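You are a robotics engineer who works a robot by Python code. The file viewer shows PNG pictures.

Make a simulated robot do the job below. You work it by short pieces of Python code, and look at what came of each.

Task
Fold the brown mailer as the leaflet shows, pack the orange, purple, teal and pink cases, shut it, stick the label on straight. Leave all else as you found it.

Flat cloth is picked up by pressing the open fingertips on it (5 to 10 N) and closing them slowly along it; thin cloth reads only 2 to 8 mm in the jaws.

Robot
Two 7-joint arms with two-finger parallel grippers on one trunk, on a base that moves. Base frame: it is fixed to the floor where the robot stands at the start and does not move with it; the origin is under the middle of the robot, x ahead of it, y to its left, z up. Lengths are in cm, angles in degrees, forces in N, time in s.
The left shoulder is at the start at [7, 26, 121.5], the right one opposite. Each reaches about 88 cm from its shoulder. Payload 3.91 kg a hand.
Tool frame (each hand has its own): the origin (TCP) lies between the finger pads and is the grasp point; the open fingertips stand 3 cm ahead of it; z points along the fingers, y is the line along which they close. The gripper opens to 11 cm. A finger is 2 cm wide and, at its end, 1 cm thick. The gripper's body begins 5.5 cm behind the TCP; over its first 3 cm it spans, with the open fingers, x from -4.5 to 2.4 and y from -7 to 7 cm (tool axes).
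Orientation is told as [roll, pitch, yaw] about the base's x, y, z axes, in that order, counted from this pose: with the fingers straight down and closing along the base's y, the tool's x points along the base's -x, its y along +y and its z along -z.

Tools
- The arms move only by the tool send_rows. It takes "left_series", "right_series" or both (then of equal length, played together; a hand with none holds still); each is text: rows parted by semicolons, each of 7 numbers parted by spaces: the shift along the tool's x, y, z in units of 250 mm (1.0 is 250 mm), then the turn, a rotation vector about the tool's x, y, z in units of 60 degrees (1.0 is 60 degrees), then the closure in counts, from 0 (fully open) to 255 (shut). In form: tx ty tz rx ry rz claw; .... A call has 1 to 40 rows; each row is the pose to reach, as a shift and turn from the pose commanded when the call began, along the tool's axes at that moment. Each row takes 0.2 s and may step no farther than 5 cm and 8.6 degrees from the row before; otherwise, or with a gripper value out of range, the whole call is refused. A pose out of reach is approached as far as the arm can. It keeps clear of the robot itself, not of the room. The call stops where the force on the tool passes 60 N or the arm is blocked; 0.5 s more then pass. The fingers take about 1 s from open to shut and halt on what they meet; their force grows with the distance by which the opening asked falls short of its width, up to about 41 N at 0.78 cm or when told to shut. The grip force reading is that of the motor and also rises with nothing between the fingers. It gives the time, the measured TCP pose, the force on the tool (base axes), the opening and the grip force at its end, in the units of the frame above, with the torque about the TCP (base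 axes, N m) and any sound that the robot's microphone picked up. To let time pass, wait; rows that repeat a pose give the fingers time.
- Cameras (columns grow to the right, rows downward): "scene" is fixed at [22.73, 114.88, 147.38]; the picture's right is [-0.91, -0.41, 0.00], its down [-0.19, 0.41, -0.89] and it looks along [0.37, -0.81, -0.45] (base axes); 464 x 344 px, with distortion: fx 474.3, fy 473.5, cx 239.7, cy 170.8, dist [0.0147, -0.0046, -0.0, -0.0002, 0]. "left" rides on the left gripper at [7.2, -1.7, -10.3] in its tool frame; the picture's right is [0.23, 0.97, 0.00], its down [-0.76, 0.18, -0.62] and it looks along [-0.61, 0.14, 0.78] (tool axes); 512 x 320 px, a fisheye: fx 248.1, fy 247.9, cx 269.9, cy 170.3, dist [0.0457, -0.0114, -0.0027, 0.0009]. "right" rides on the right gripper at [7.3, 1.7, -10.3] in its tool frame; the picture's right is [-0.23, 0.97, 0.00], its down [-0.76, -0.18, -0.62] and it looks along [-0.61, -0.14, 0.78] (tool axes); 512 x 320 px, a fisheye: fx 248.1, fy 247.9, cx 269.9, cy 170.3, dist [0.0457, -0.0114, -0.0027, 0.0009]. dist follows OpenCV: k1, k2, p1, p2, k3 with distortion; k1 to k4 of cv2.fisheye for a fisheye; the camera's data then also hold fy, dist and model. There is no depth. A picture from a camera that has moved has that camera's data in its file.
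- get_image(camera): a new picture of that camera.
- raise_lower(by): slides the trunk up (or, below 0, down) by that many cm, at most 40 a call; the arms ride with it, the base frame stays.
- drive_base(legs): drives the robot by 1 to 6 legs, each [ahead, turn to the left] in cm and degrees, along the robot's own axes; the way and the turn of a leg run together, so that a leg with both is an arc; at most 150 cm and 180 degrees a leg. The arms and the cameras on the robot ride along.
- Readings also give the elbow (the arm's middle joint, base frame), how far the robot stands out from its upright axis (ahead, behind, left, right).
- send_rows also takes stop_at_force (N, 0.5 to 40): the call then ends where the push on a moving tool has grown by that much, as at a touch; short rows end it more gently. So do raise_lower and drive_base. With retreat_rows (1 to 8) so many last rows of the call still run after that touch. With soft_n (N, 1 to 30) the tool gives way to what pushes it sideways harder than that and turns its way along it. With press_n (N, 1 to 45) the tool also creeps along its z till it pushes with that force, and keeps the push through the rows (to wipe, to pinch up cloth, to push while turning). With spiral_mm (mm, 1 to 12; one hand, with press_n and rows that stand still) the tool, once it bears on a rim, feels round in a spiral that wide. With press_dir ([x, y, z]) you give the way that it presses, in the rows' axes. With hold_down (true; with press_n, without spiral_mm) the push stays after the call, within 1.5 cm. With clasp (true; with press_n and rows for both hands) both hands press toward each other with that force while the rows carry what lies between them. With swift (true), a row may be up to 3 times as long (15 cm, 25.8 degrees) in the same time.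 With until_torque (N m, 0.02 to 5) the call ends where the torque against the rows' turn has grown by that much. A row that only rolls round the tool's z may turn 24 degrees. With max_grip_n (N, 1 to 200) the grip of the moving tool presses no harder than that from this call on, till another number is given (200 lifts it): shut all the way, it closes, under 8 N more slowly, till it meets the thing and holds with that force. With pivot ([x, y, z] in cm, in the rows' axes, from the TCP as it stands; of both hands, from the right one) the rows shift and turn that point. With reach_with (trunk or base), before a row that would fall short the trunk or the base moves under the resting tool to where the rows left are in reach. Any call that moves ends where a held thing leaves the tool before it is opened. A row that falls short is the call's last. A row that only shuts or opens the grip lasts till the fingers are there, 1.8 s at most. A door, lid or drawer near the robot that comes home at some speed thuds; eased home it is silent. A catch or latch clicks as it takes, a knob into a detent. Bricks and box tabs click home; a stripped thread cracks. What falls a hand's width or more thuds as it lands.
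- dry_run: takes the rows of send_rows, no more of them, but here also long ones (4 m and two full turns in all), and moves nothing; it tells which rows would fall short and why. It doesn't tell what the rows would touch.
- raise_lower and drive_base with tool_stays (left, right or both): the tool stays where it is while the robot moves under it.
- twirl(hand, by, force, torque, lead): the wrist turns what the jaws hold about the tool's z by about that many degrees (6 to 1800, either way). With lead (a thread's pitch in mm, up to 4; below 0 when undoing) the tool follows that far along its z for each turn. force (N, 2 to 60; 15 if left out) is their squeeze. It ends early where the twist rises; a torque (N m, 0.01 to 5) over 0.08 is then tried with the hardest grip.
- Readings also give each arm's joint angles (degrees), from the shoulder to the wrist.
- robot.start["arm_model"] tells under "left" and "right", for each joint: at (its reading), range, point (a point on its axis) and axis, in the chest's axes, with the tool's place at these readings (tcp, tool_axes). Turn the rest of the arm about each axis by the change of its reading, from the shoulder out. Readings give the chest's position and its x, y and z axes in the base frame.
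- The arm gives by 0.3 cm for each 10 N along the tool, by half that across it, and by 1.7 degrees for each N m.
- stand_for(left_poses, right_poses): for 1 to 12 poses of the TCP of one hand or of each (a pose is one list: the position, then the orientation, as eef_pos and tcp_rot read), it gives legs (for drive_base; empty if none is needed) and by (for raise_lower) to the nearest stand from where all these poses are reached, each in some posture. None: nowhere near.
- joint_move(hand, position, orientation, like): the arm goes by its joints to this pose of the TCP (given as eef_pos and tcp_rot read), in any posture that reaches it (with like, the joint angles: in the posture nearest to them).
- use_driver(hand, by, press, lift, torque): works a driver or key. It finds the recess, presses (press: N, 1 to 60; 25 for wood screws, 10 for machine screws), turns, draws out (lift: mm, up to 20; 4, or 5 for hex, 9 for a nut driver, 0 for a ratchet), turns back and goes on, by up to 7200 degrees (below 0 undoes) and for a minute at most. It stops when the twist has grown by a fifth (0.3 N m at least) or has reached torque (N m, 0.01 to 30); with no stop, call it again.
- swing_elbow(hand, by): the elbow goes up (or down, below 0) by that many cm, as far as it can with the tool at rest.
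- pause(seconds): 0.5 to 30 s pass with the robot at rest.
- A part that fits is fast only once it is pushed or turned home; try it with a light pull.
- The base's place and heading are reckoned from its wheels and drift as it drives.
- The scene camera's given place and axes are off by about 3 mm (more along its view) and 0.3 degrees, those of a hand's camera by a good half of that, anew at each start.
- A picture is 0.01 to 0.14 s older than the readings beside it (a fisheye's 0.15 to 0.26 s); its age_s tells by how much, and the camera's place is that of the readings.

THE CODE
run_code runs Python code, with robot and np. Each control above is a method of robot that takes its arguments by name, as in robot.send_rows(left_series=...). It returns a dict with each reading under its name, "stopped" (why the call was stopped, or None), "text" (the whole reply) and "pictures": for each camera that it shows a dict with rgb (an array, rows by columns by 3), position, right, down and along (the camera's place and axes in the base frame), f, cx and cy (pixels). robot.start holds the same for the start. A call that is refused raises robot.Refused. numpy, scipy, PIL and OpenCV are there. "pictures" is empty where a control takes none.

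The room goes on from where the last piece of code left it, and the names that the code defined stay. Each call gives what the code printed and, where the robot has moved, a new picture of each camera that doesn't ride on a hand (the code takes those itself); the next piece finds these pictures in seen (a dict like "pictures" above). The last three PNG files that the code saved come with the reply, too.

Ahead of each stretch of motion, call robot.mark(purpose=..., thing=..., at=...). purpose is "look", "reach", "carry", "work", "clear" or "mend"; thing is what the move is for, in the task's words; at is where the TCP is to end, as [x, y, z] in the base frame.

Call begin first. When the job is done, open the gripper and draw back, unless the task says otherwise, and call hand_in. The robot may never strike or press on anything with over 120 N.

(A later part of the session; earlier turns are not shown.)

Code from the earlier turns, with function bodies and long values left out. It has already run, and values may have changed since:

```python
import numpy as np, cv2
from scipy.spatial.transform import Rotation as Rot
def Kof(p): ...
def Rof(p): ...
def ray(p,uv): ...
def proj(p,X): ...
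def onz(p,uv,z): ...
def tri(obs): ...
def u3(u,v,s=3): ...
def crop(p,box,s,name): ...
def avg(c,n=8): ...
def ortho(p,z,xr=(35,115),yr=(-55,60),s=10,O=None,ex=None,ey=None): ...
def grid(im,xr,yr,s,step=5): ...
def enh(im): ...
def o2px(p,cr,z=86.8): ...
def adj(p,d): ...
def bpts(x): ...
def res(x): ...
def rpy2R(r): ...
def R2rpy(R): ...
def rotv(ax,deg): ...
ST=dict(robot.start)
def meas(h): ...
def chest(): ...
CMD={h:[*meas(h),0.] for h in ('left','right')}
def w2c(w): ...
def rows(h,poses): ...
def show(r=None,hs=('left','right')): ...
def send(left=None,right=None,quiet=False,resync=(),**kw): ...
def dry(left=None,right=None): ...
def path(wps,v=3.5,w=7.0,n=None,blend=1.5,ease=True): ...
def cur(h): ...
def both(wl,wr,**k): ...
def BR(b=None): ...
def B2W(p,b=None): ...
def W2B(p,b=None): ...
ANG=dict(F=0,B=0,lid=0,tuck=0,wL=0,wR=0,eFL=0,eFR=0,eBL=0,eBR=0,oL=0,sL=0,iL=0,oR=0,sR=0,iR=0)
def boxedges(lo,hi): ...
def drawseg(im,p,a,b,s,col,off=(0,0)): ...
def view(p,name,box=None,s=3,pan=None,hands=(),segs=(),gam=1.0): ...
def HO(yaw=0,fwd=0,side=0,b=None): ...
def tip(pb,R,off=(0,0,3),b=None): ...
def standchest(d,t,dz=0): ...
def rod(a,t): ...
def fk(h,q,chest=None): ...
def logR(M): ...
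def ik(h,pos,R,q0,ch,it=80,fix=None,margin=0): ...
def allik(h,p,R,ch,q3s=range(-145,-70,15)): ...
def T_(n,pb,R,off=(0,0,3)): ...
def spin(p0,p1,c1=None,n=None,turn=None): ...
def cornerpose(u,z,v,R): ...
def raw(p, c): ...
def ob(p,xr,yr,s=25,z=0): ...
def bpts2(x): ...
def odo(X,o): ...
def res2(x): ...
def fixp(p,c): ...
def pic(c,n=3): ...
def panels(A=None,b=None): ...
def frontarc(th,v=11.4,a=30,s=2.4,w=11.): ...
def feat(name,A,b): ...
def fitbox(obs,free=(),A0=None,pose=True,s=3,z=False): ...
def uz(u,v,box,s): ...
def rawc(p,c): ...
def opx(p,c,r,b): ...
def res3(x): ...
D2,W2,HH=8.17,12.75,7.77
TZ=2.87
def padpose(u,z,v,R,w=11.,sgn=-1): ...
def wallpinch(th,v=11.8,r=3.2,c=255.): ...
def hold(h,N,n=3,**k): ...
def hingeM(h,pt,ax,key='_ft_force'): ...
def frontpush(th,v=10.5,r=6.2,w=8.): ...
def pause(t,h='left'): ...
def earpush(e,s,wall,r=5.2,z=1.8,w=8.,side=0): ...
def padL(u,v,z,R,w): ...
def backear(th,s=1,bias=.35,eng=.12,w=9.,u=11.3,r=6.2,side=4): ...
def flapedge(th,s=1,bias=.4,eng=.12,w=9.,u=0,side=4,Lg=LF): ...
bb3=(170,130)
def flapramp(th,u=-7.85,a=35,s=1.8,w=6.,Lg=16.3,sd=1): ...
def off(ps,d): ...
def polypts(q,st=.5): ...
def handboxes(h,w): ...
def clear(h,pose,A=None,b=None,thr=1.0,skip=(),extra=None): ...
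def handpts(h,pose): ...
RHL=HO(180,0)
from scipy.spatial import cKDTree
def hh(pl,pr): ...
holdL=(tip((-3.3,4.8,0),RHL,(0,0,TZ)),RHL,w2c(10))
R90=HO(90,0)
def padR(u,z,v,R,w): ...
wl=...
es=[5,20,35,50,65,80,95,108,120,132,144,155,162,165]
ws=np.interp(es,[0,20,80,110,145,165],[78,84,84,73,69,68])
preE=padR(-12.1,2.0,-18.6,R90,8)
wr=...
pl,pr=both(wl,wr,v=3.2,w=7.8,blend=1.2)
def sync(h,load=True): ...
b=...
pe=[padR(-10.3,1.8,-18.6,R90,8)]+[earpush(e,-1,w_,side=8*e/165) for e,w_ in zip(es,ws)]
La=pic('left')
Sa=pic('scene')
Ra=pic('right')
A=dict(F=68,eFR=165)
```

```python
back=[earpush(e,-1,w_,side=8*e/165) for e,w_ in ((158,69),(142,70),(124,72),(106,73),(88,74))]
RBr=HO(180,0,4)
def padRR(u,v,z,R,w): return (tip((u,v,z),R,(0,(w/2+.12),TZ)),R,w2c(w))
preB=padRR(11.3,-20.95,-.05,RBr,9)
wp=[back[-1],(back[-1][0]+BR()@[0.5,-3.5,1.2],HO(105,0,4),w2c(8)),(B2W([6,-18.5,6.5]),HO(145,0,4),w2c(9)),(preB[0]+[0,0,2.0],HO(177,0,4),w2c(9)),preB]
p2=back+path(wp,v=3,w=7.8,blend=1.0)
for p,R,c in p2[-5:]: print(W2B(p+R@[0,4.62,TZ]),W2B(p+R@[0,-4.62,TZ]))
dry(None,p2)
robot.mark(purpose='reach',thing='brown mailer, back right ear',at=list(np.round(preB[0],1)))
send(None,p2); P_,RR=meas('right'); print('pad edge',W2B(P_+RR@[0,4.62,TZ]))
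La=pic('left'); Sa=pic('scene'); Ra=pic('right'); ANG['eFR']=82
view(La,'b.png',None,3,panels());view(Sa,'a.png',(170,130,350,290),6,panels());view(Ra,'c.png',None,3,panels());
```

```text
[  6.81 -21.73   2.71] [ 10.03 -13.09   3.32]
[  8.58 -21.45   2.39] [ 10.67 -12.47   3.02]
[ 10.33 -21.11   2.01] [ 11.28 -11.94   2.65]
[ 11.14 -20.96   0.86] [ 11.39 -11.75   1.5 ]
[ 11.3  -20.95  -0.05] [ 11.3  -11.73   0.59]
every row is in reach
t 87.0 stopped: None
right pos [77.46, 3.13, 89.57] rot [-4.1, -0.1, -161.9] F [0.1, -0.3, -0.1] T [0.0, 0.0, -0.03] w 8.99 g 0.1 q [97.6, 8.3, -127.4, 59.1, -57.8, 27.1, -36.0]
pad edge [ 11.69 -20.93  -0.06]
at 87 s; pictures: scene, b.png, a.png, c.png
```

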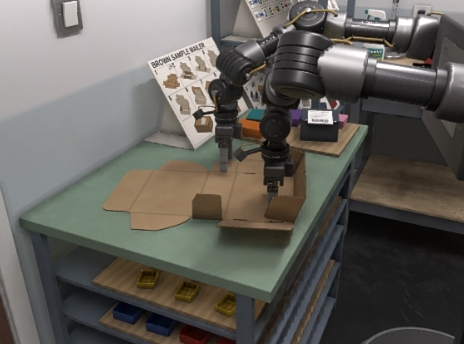

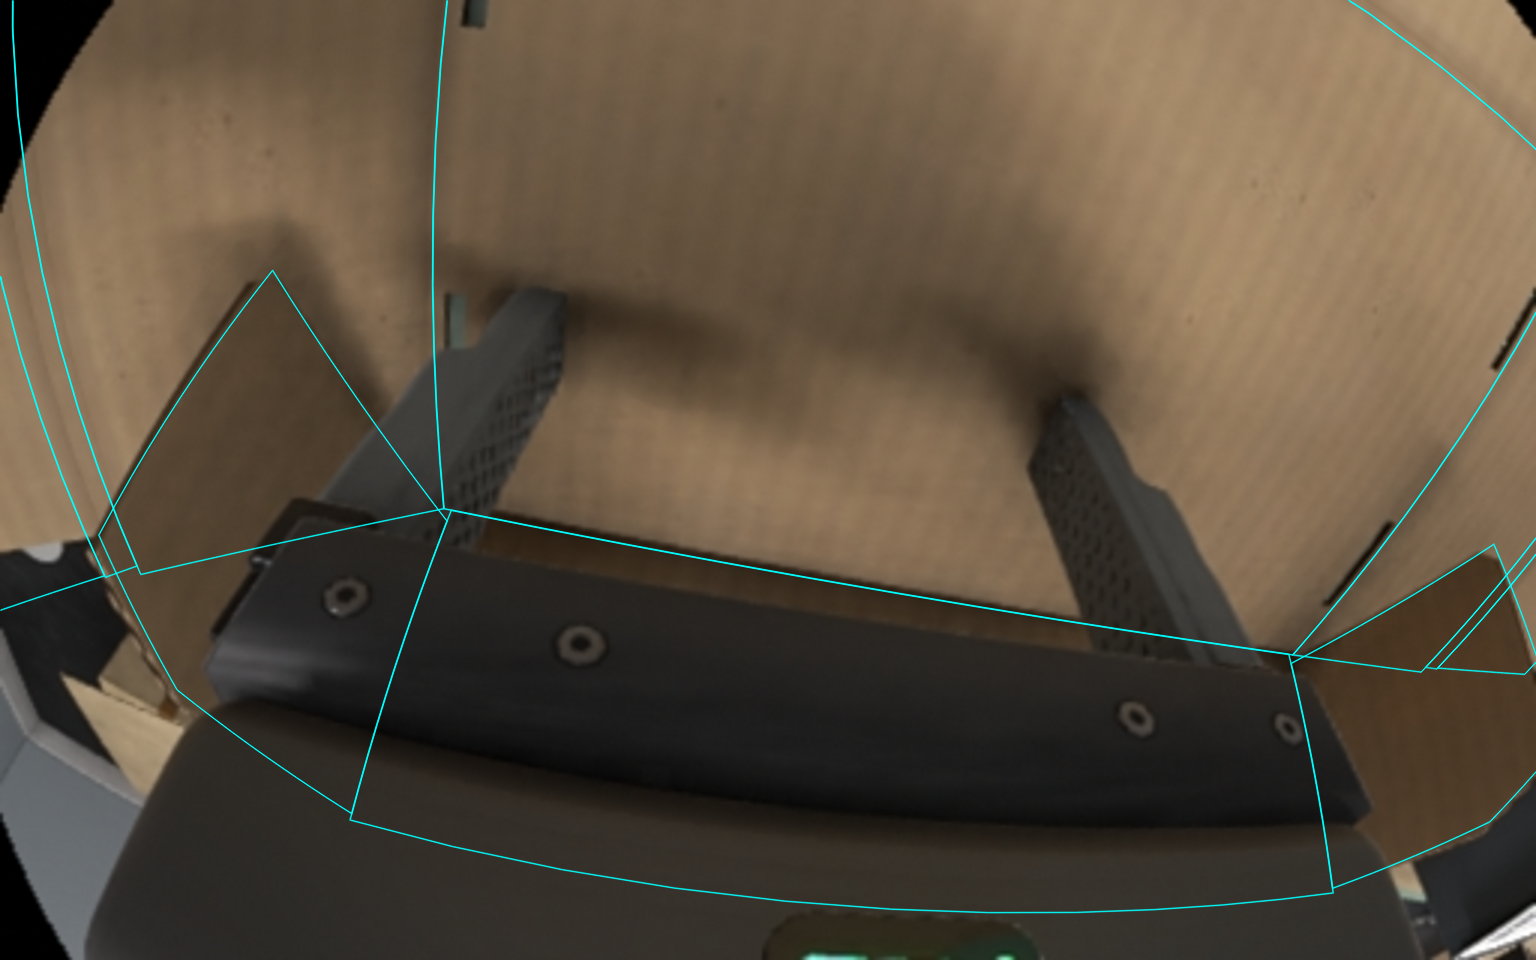

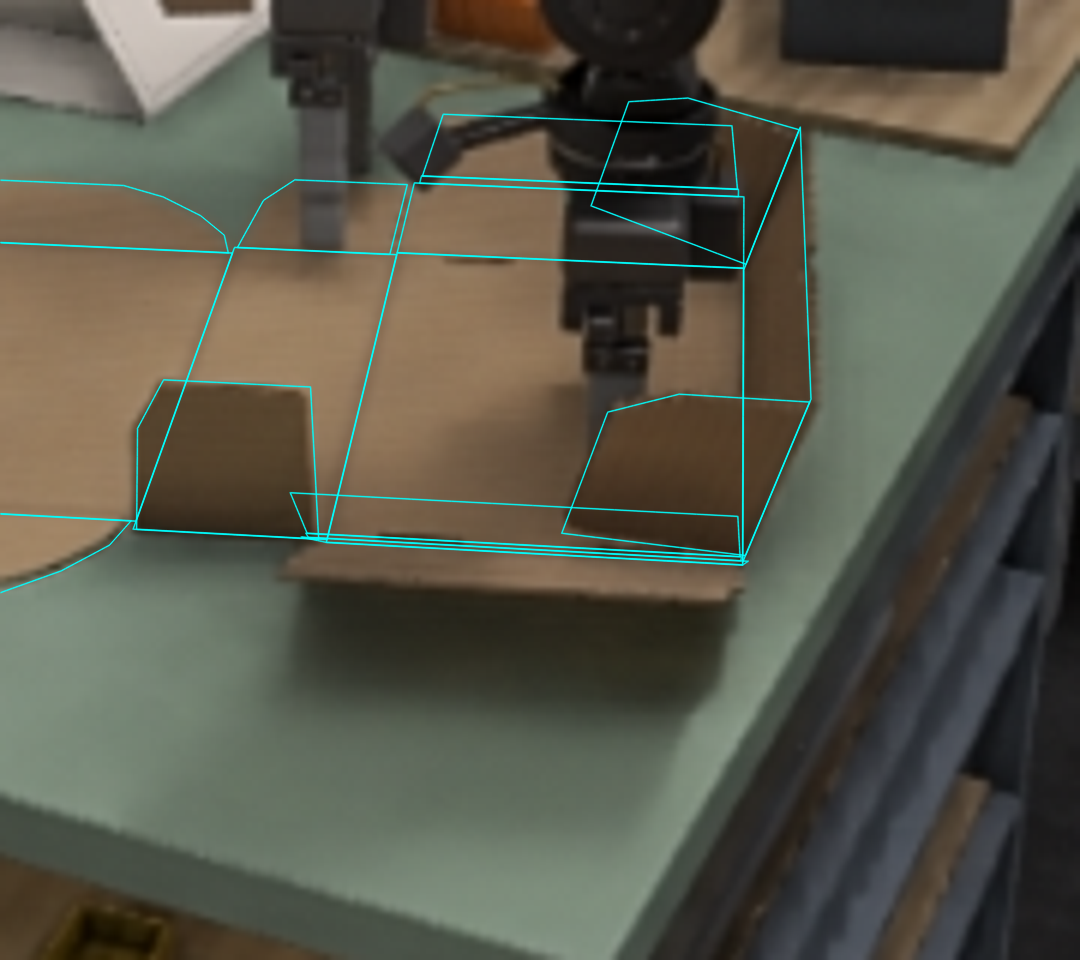

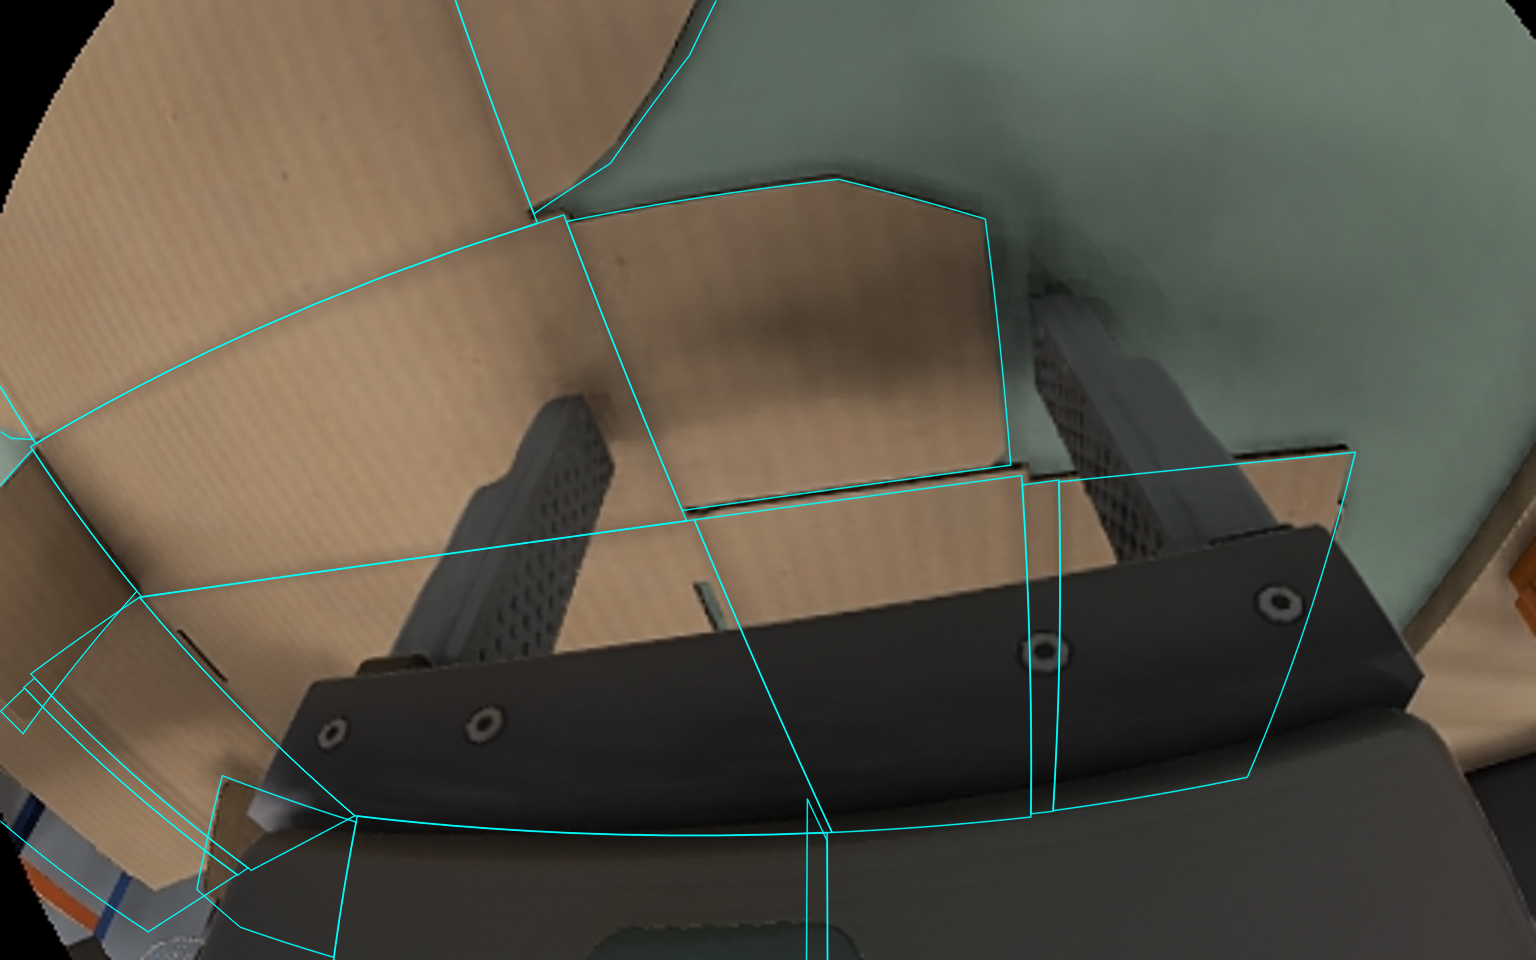

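```python
ANG.update(F=71,oL=22,sL=8)
def earlift(th,bias,z0=-.05,u=11.3):
    t=np.radians(th); r=7.68-bias
    return padRR(u,-(12.55+r*np.cos(t)-z0*np.sin(t)),-.15+r*np.sin(t)+z0*np.cos(t),RBr,9)
p1=[padRR(11.3,-v,-.22,RBr,9) for v in (20.6,20.25,19.95,19.7)]+[earlift(t,.58,-.07) for t in (2.5,7,13,20,27)]+[earlift(27,.25),earlift(22,-.1),earlift(14,-.45),padRR(11.3,-20.75,.4,RBr,9),padRR(11.3,-20.7,-.1,RBr,9)]
for p,R,c in p1: print(W2B(p+R@[0,4.62,TZ]),end='')
robot.mark(purpose='work',thing='brown mailer, back right ear',at=list(np.round(backear(90,-1)[0],1)))
send(None,p1); show(None,['left'])
Sa=pic('scene'); Ra=pic('right')
view(Sa,'a.png',(195,130,275,200),12,panels(),gam=.8);view(Ra,'c.png',(170,30,400,200),6,panels(),gam=.8);
```

```text
[ 11.3  -20.6   -0.22][ 11.3  -20.25  -0.22][ 11.3  -19.95  -0.22][ 11.3  -19.7   -0.22][ 11.3  -19.65   0.09][ 11.3  -19.61   0.65][ 11.3  -19.48   1.38][ 11.3  -19.25   2.21][ 11.3  -18.91   3.01][ 11.3  -19.19   3.18][ 11.3  -19.78   2.72][ 11.3  -20.45   1.77][ 11.3  -20.75   0.4 ][ 11.3 -20.7  -0.1]t 90.2 stopped: None
right pos [77.19, 3.13, 89.67] rot [-4.1, 0.0, -162.0] F [-0.4, -0.2, 0.7] T [-0.01, 0.0, 0.03] w 8.99 g 0.1 q [97.5, 8.3, -126.7, 59.3, -58.3, 26.6, -35.9]
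t 90.2 stopped: None
left pos [56.98, 18.78, 89.31] rot [0.0, 0.4, -161.0] F [1.6, 4.0, 25.2] T [0.04, 0.02, 0.09] w 10.05 g 0.4 q [100.2, 1.6, -118.6, 93.3, -61.3, 8.2, 4.4]
at 90 s; pictures: scene, a.png, c.png
```

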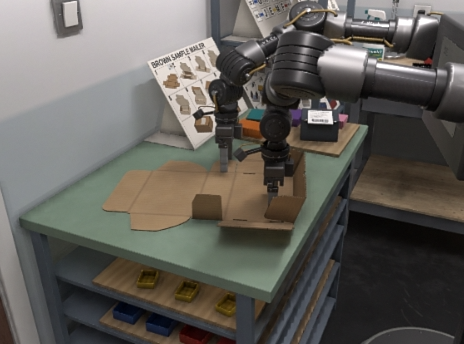

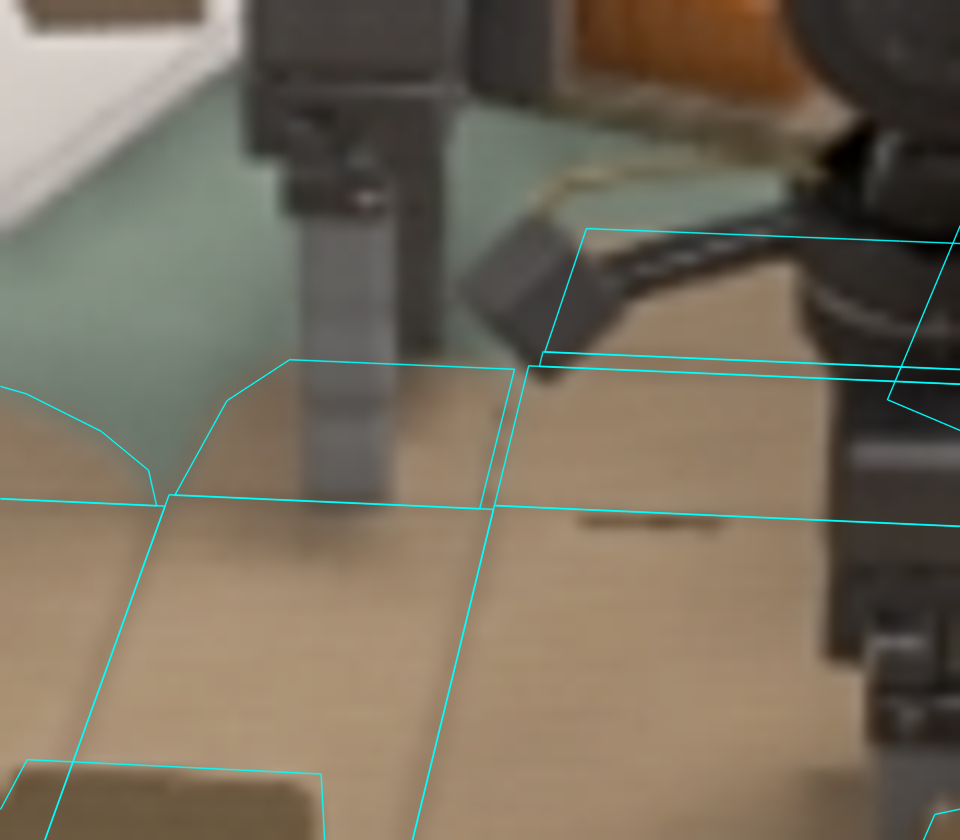

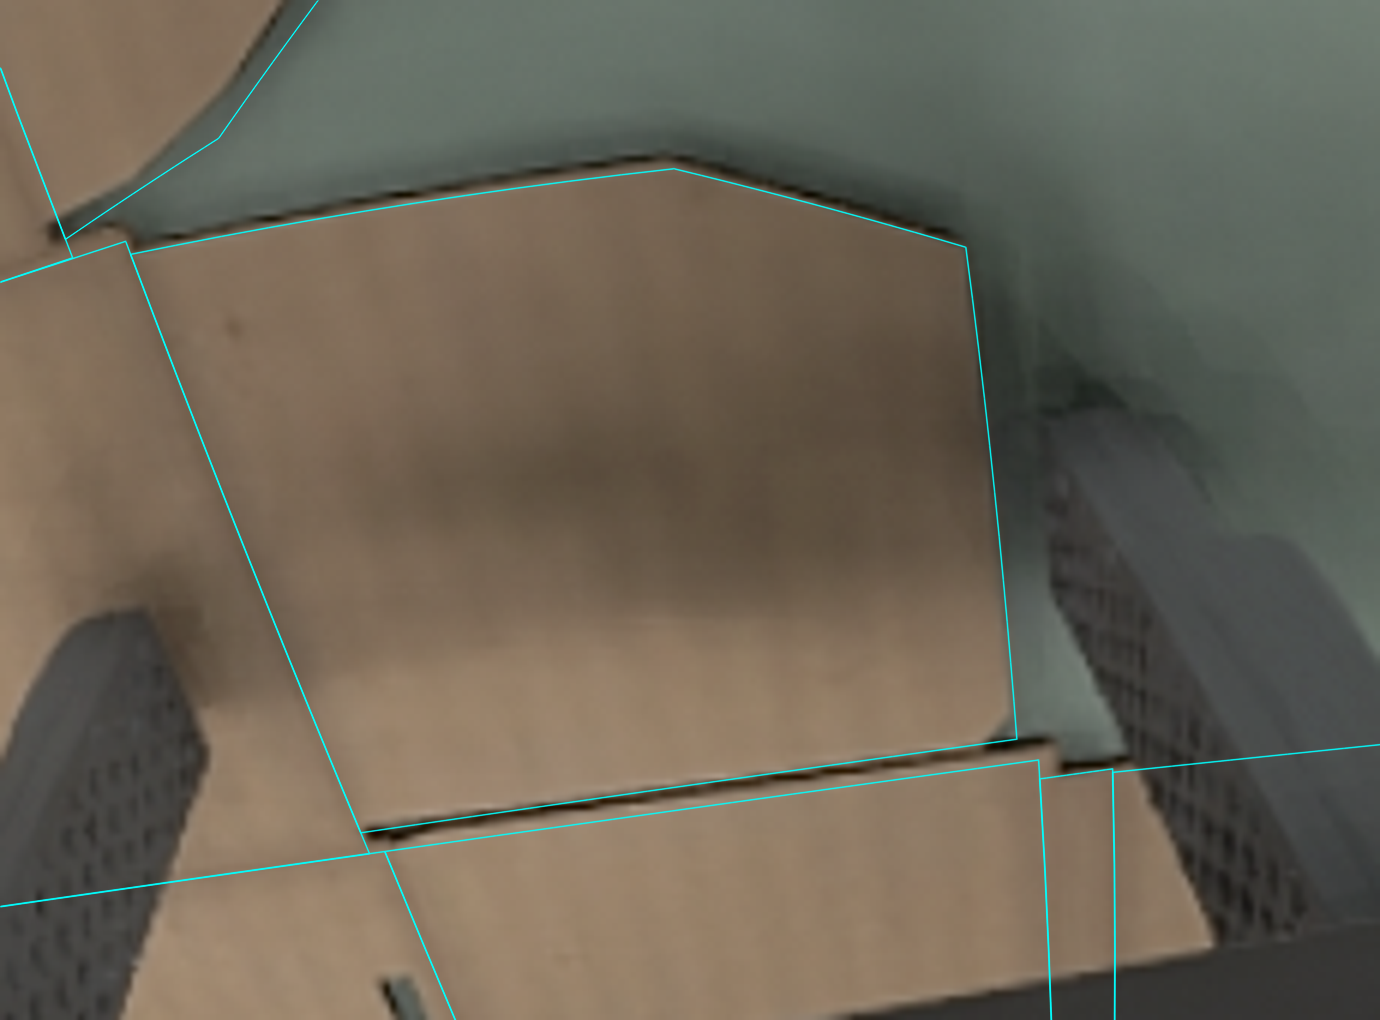

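```python
robot.mark(purpose='mend',thing='brown mailer, back right ear',at=list(np.round(backear(90,-1)[0],1)))
zs=np.arange(-.2,-1.0,-.09)
r=send(None,[padRR(11.3,-20.65,z,RBr,9) for z in zs],stop_at_force=3.5); print(r['stopped'])
P_,RR=meas('right'); print('pad edge',W2B(P_+RR@[0,4.62,TZ]))
```

```text
t 92.2 stopped: stopped in row 7 (right hand): the force on the tool changed by as much as was asked; the commanded pose now lies on the row's line, as far along as the tool got
right pos [77.12, 3.2, 89.36] rot [-4.1, 0.0, -162.0] F [0.1, 0.6, 0.5] T [0.01, 0.0, -0.02] w 8.99 g 0.1 q [97.2, 8.3, -126.7, 59.3, -58.2, 26.3, -35.8]
stopped in row 7 (right hand): the force on the tool changed by as much as was asked; the commanded pose now lies on the row's line, as far along as the tool got
pad edge [ 11.39 -20.75  -0.27]
at 92 s; pictures: scene
```

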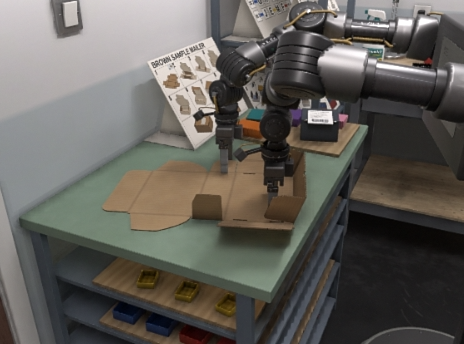

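```python
p1=[padRR(11.3,-v,-.38,RBr,9) for v in (20.55,20.2,19.9,19.65)]+[earlift(t,.6,-.2) for t in (2.5,7,13,20,27)]+[earlift(27,.25,-.2),earlift(22,-.1,-.2),earlift(14,-.45,-.2),padRR(11.3,-20.75,.3,RBr,9),padRR(11.3,-20.7,-.2,RBr,9)]
send(None,p1); show(None,['left'])
Sa=pic('scene'); Ra=pic('right')
view(Sa,'a.png',(195,130,275,200),12,panels(),gam=.8);view(Ra,'c.png',(170,30,400,200),6,panels(),gam=.8);
```

```text
t 95.3 stopped: None
right pos [76.83, 3.28, 89.45] rot [-4.0, 0.0, -162.0] F [-0.4, -0.1, 0.0] T [0.02, -0.01, 0.01] w 8.99 g 0.0 q [97.2, 8.7, -125.9, 60.1, -58.7, 25.4, -35.7]
t 95.3 stopped: None
left pos [56.98, 18.78, 89.31] rot [0.0, 0.4, -161.0] F [1.5, 4.0, 26.2] T [0.03, 0.04, 0.05] w 10.05 g 0.1 q [100.2, 1.5, -118.6, 93.3, -61.3, 8.3, 4.4]
at 95 s; pictures: scene, a.png, c.png
```

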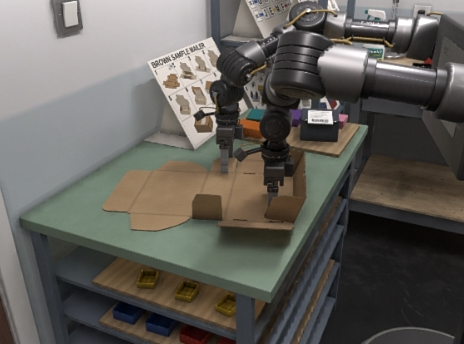

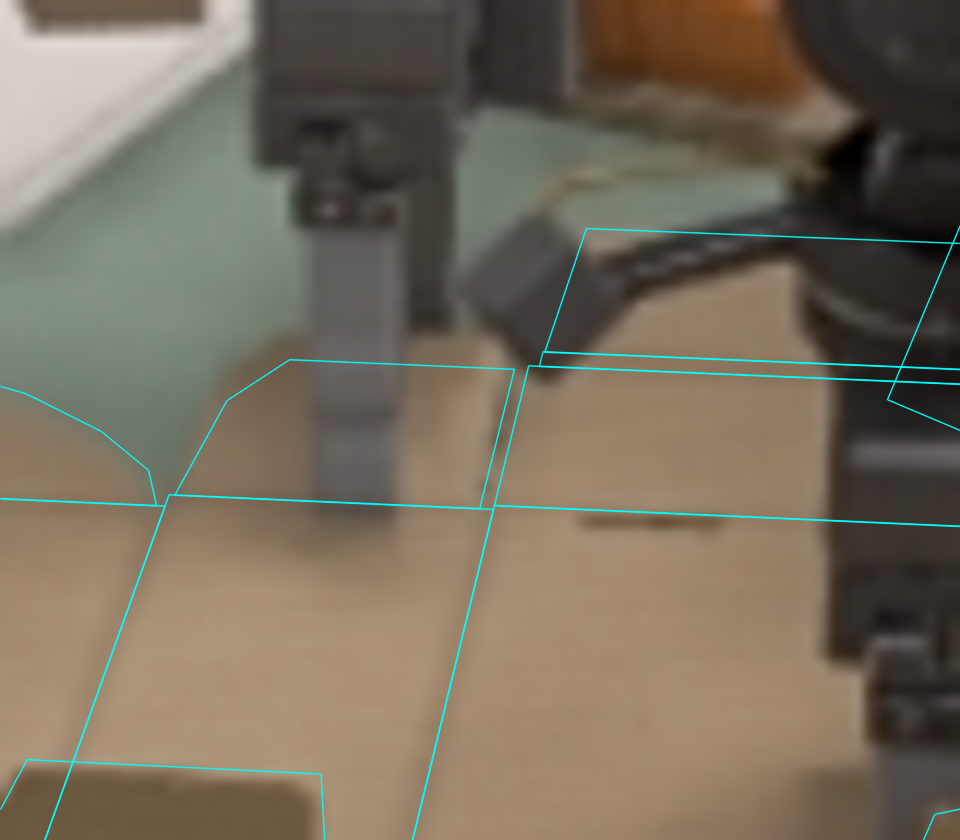

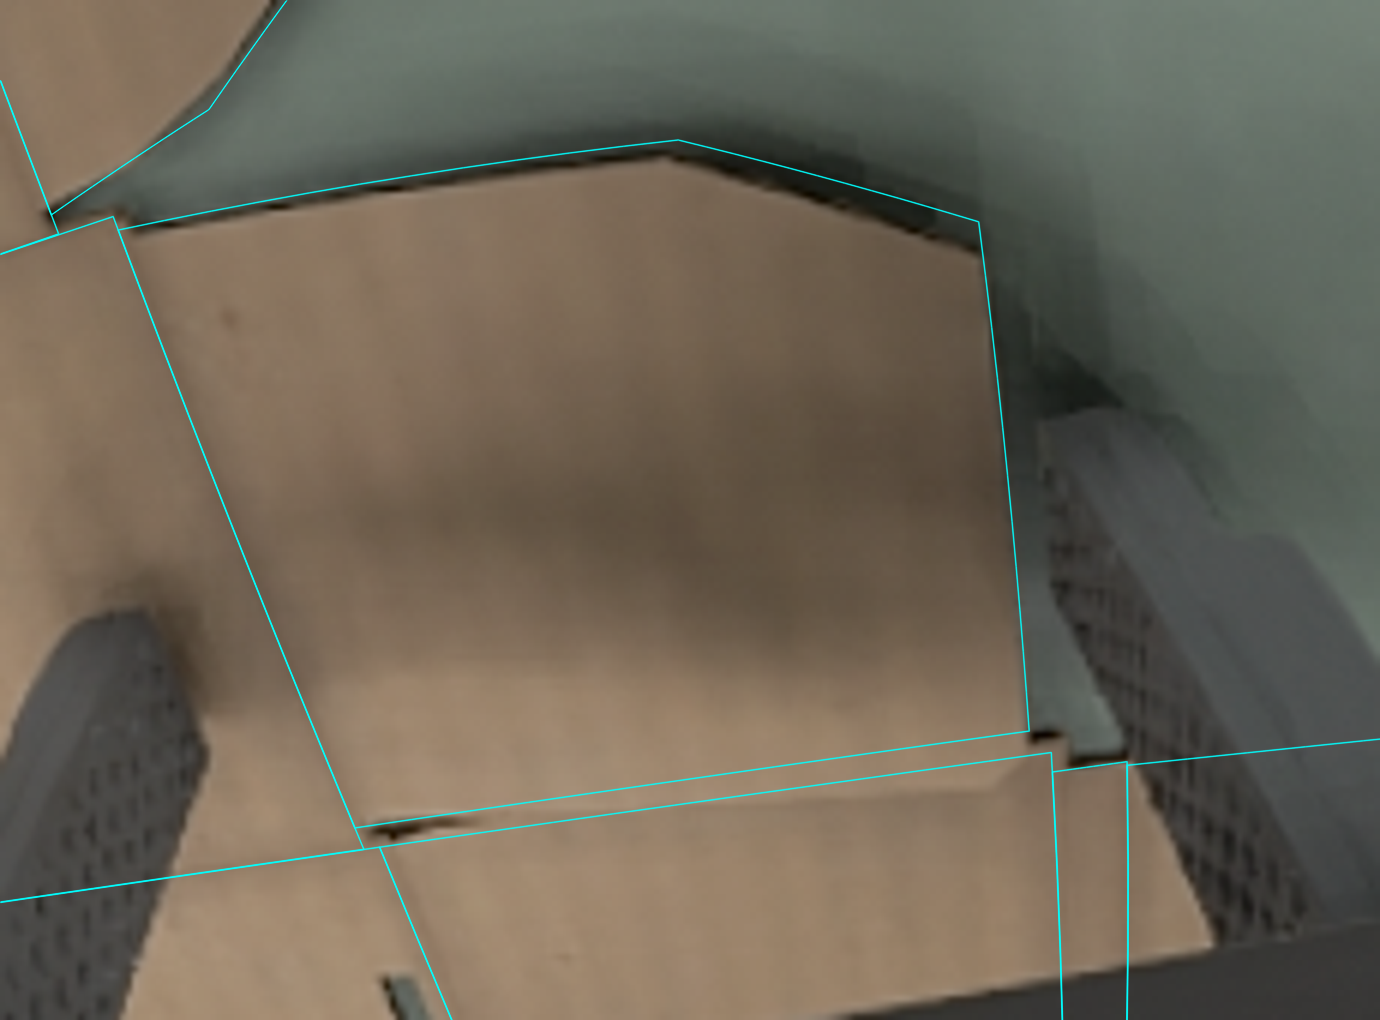

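```python
pa=[padRR(11.3,-20.2,-.2,RBr,9),padRR(11.3,-19.7,-.18,RBr,9)]
ths=[9,15,22,30,39,49,59,70,80,90]; eng=np.interp(ths,[0,40,90],[.9,.9,1.54]); bia=np.interp(ths,[0,40,70],[.6,.5,0])
pb=[backear(t,-1,b_,e_) for t,e_,b_ in zip(ths,eng,bia)]
ths2=[101,112,123,134,145,155,163,168,170]; ws=np.interp(ths2,[90,135],[8,3])
pc=[backear(t,-1,w=w_) for t,w_ in zip(ths2,ws)]
pd=[backear(t,-1,w=w_,r=r_) for t,w_,r_ in zip([166,154,139,123,107,93],[3,3,3,3.3,3.7,4],[6.2,6.2,6.1,5.9,5.6,5.3])]
RP=HO(180,-10,0)
prePin=(tip((12.1,-13.1,4.9),RP,(0,0,TZ)),RP,w2c(4))
pd+=path([pd[-1],prePin],v=1.2,w=6,ease=False)
print(len(pa+pb+pc+pd),hh([cur('left')]*len(pc),pc)); dry(None,pa+pb+pc+pd)
send(None,pa+pb+pc+pd); show(None,['left'])
Sa=pic('scene'); Ra=pic('right'); A=dict(eBR=85)
view(Sa,'a.png',(195,130,275,200),12,panels(A),gam=.8);view(Ra,'c.png',None,3,panels(A),gam=.8);
```

```text
30 [7.0, 6.7, 6.4, 6.2, 5.9, 5.7, 5.4, 5.3, 5.3]
right hand would fall short: row 30 (row 30: joint 3 at its end (1 is at the shoulder); short by 0.4 cm and 1.0 degrees; another posture of the arm reaches the last pose; with reach_with the robot looks for a place from which the rows are in reach)
t 101.8 stopped: None
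right pos [76.9, 6.75, 94.07] rot [-0.5, -9.0, -161.9] F [0.8, -0.2, -0.3] T [0.0, 0.0, -0.02] w 4.04 g 0.1 q [97.5, -9.8, -146.7, 33.4, -65.2, 57.9, -44.1]
t 101.8 stopped: None
left pos [56.98, 18.78, 89.31] rot [0.0, 0.4, -160.9] F [0.8, 4.1, 25.0] T [-0.04, 0.07, 0.07] w 10.05 g 0.4 q [100.2, 1.5, -118.6, 93.2, -61.3, 8.3, 4.5]
at 102 s; pictures: scene, a.png, c.png
```

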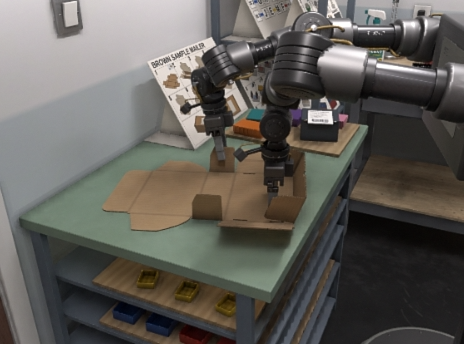

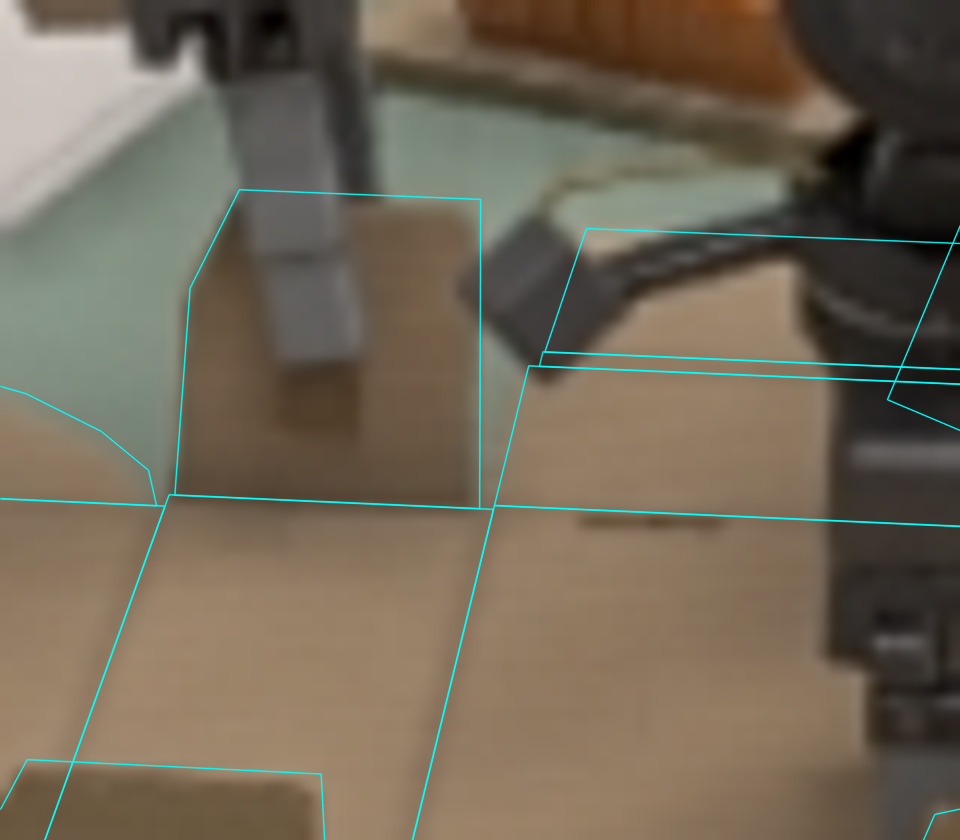

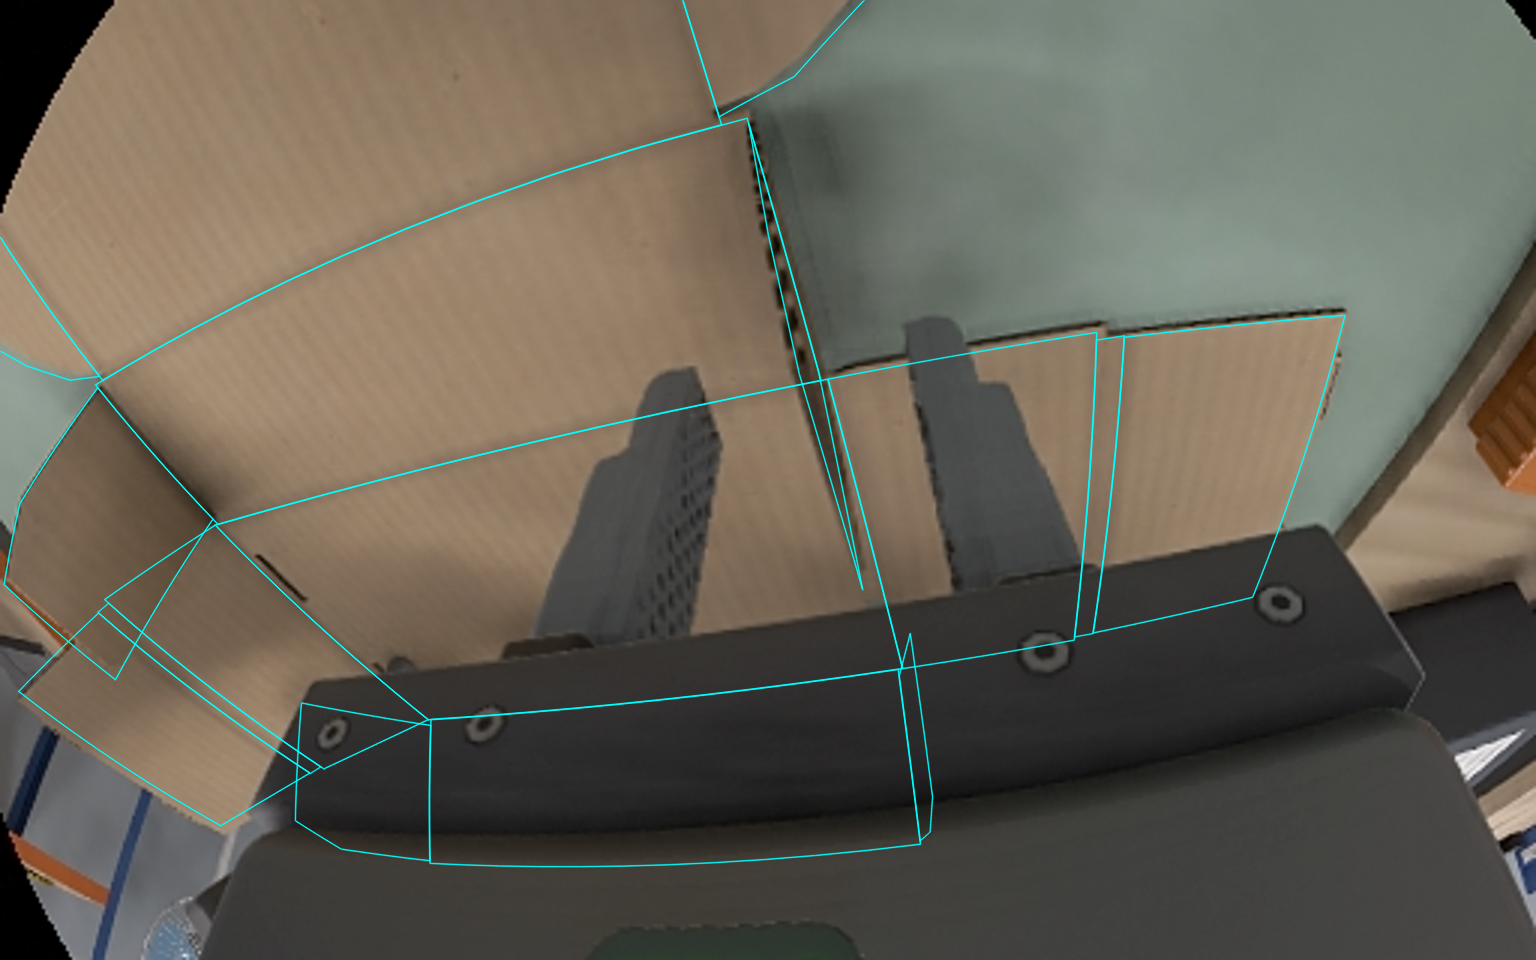

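```python
ANG['eBR']=90; sync('right')
P0,R0h,_=cur('right'); print(W2B(P0+R0h@[0,0,TZ]))
Rs=HO(180,-8.5,0); tb=W2B(P0+R0h@[0,0,TZ]); tb[1]=-12.55
Ps=tip(tb,Rs,(0,0,TZ))
Hb=B2W([D2,0,-.15]); axv=BR()@[0,-1,0]
def rigid(phi,P_=Ps,R_=Rs,c=255.):
    Q=rotv(axv,phi); return (Hb+Q@(P_-Hb),Q@R_,c)
pin=[(P0*.5+Ps*.5,Rs,w2c(2.2)),(Ps,Rs,w2c(.9)),(Ps,Rs,255.)]
p1=[rigid(t) for t in (2,6,12,18,24,30,35,38.5)]
cen=Ps+Rs@[0,0,TZ-1.5]
def slip(phi,f,dz=0):
    Q=rotv(axv,phi); R=HO(180,f,0); return (Hb+Q@(cen-Hb)-R@[0,0,TZ-1.5]+[0,0,dz],R,255.)
p2=[slip(t,30) for t in (42,49,57,65,73,80,86,89)]
dry(None,pin+p1+p2); print(hh([cur('left')]*8,p2)); 
for ph,ps in zip((42,65,89),(p2[0],p2[3],p2[-1])): print(clear('right',ps,dict(B=ph),thr=1.5,skip=['eBR']),clear('left',(*meas('left'),w2c(10)),dict(B=ph),thr=1.5,skip=['base']))
robot.mark(purpose='work',thing='brown mailer, back wall',at=list(np.round(p2[-1][0],1)))
send(None,pin+p1); show(None,['left']); print(hingeM('right',[D2,-12.5,-.15],[0,1,0]))
Sa=pic('scene'); Ra=pic('right'); A=dict(B=38.5)
view(Sa,'a.png',(100,70,350,290),5,panels(A),gam=.8);view(Ra,'c.png',None,3,panels(A),gam=.8);
```

```text
[ 11.83 -12.88   4.8 ]
every row is in reach
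[4.9, 4.8, 4.7, 4.7, 4.7, 4.7, 4.7, 4.7]
[] []
[] []
['fin+/eFR:0.6', 'fin-/eFR:1.3', 'rail/eFR:0.2', 'bump/eFR:-0.3'] ['cam/lid:1.3']
t 104.9 stopped: None
right pos [71.36, 5.4, 95.14] rot [0.1, 30.0, -162.4] F [2.3, 0.8, -0.7] T [-0.04, 0.11, -0.01] w 0.18 g 40.7 q [102.4, 17.1, -115.3, 102.6, -62.5, -22.6, -8.0]
t 104.9 stopped: None
left pos [56.95, 18.73, 89.31] rot [0.0, 0.3, -161.5] F [-2.2, 1.6, 26.3] T [0.05, 0.15, -0.05] w 10.05 g 0.4 q [100.2, 1.5, -118.6, 93.2, -61.2, 8.5, 4.1]
(0.321, array([ 2.4,  0.1, -0.7]))
at 105 s; pictures: scene, a.png, c.png
```

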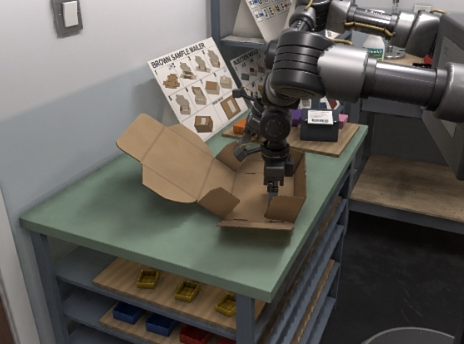

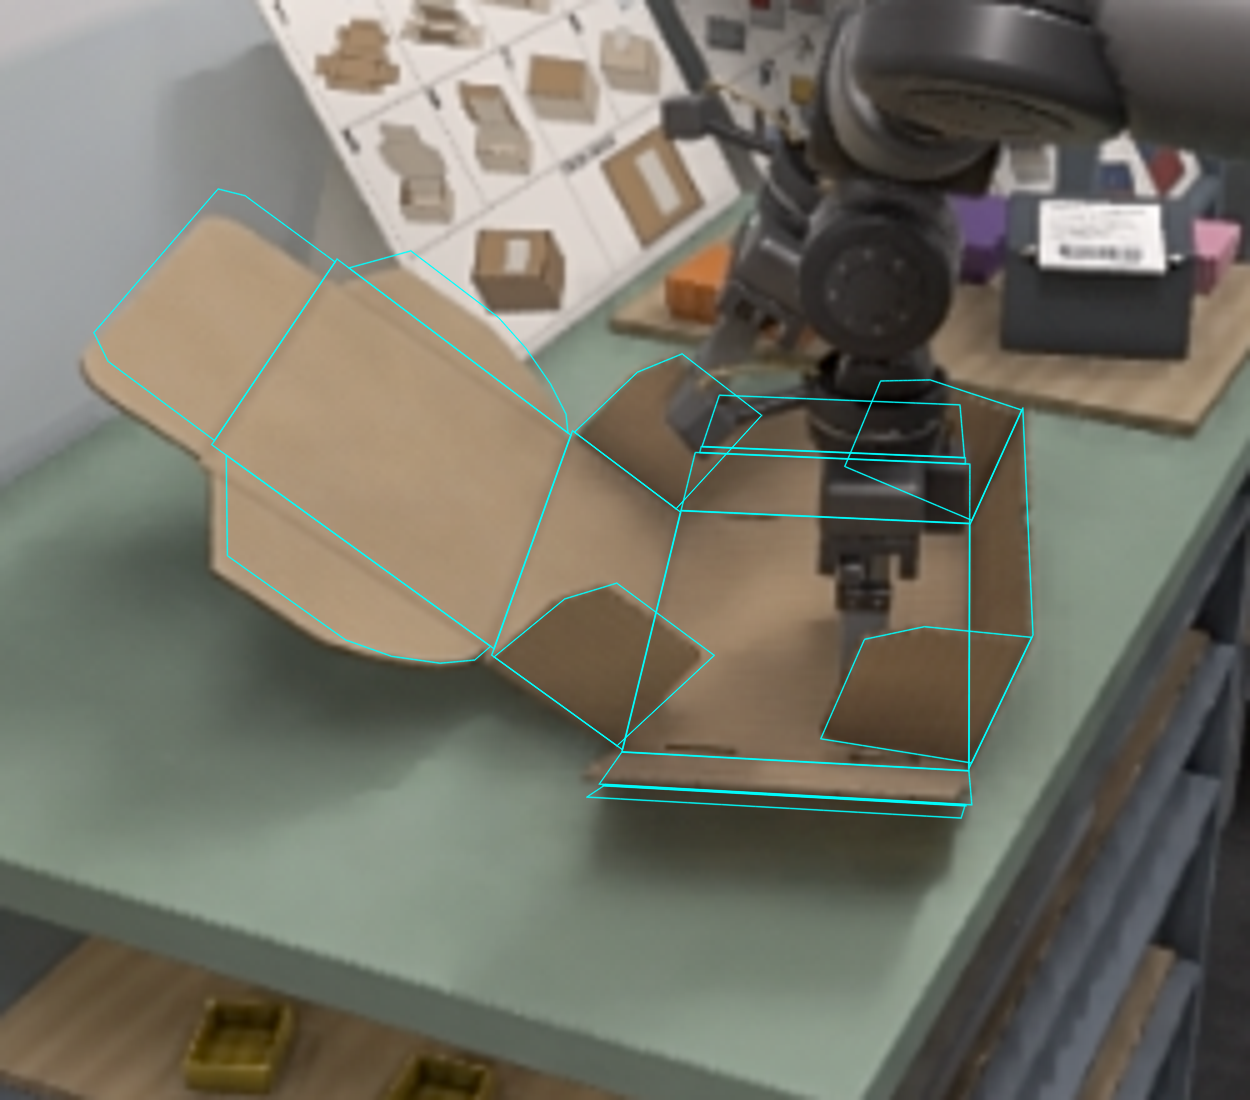

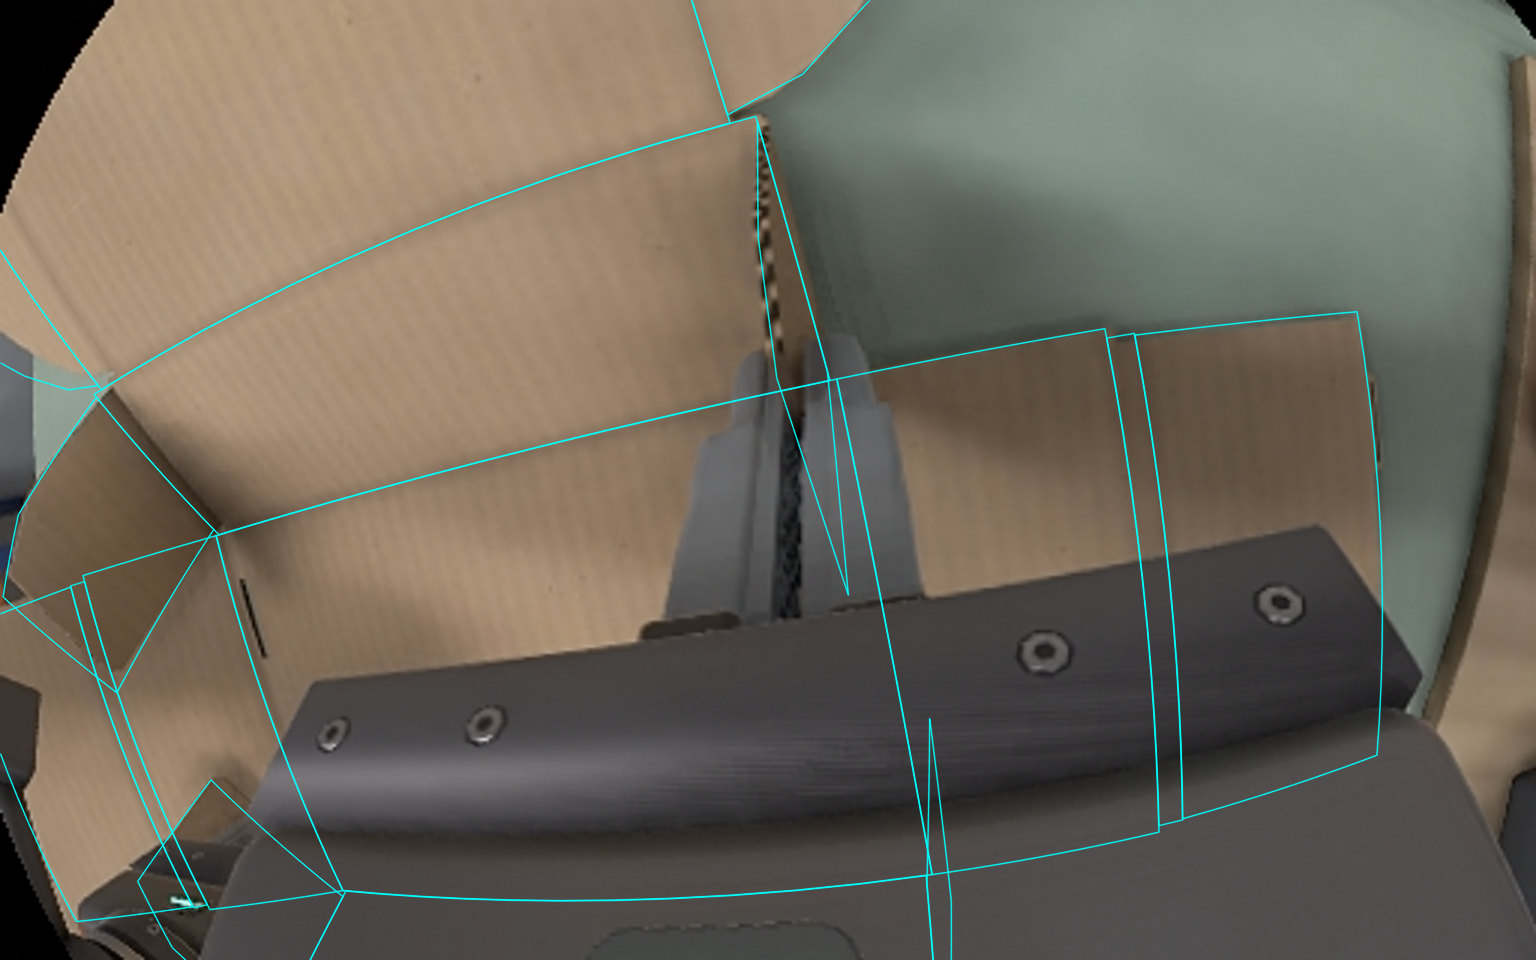

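```python
hold('left',36,2)
p2=[slip(t,f) for t,f in ((41,31),(47,33),(55,34),(63,33),(71,31),(78,28),(83,26),(86,25))]
for ph,ps in zip((71,78,86),(p2[4],p2[5],p2[-1])): print(clear('right',ps,dict(B=ph),thr=1.0,skip=['eBR']))
send(None,[cur('right')]+p2,max_grip_n=10); show(None,['left']); print(hingeM('right',[D2,-12.5,-.15],[0,1,0]))
Sa=pic('scene'); Ra=pic('right'); La=pic('left'); A=dict(B=86)
view(Sa,'a.png',(130,50,350,290),5,panels(A),gam=.8);view(Ra,'c.png',None,3,panels(A),gam=.8);view(La,'b.png',None,3,panels(A),gam=.8);
```

```text
t 105.5 stopped: None
left pos [56.94, 18.72, 89.31] rot [0.0, 0.4, -161.4] F [-2.2, 3.3, 36.4] T [0.12, 0.21, -0.12] w 10.05 g 0.0 q [100.1, 1.5, -118.6, 93.1, -61.3, 8.4, 4.0]
[]
[]
['bump/eFR:0.6']
t 107.7 stopped: None
right pos [66.66, 3.87, 92.42] rot [0.2, 26.2, -162.4] F [0.6, 0.0, 5.9] T [0.03, -0.23, -0.08] w 0.28 g 11.5 q [100.9, 17.0, -116.5, 109.7, -64.4, -23.8, -1.0]
t 107.7 stopped: None
left pos [56.97, 18.73, 89.38] rot [0.1, 0.5, -161.6] F [0.5, 3.2, 34.3] T [0.08, 0.13, -0.23] w 10.05 g 0.5 q [100.1, 1.4, -118.6, 93.0, -61.2, 8.3, 3.8]
(0.192, array([ 0.6, -0.2,  5.9]))
at 108 s; pictures: scene, a.png, c.png, b.png
```

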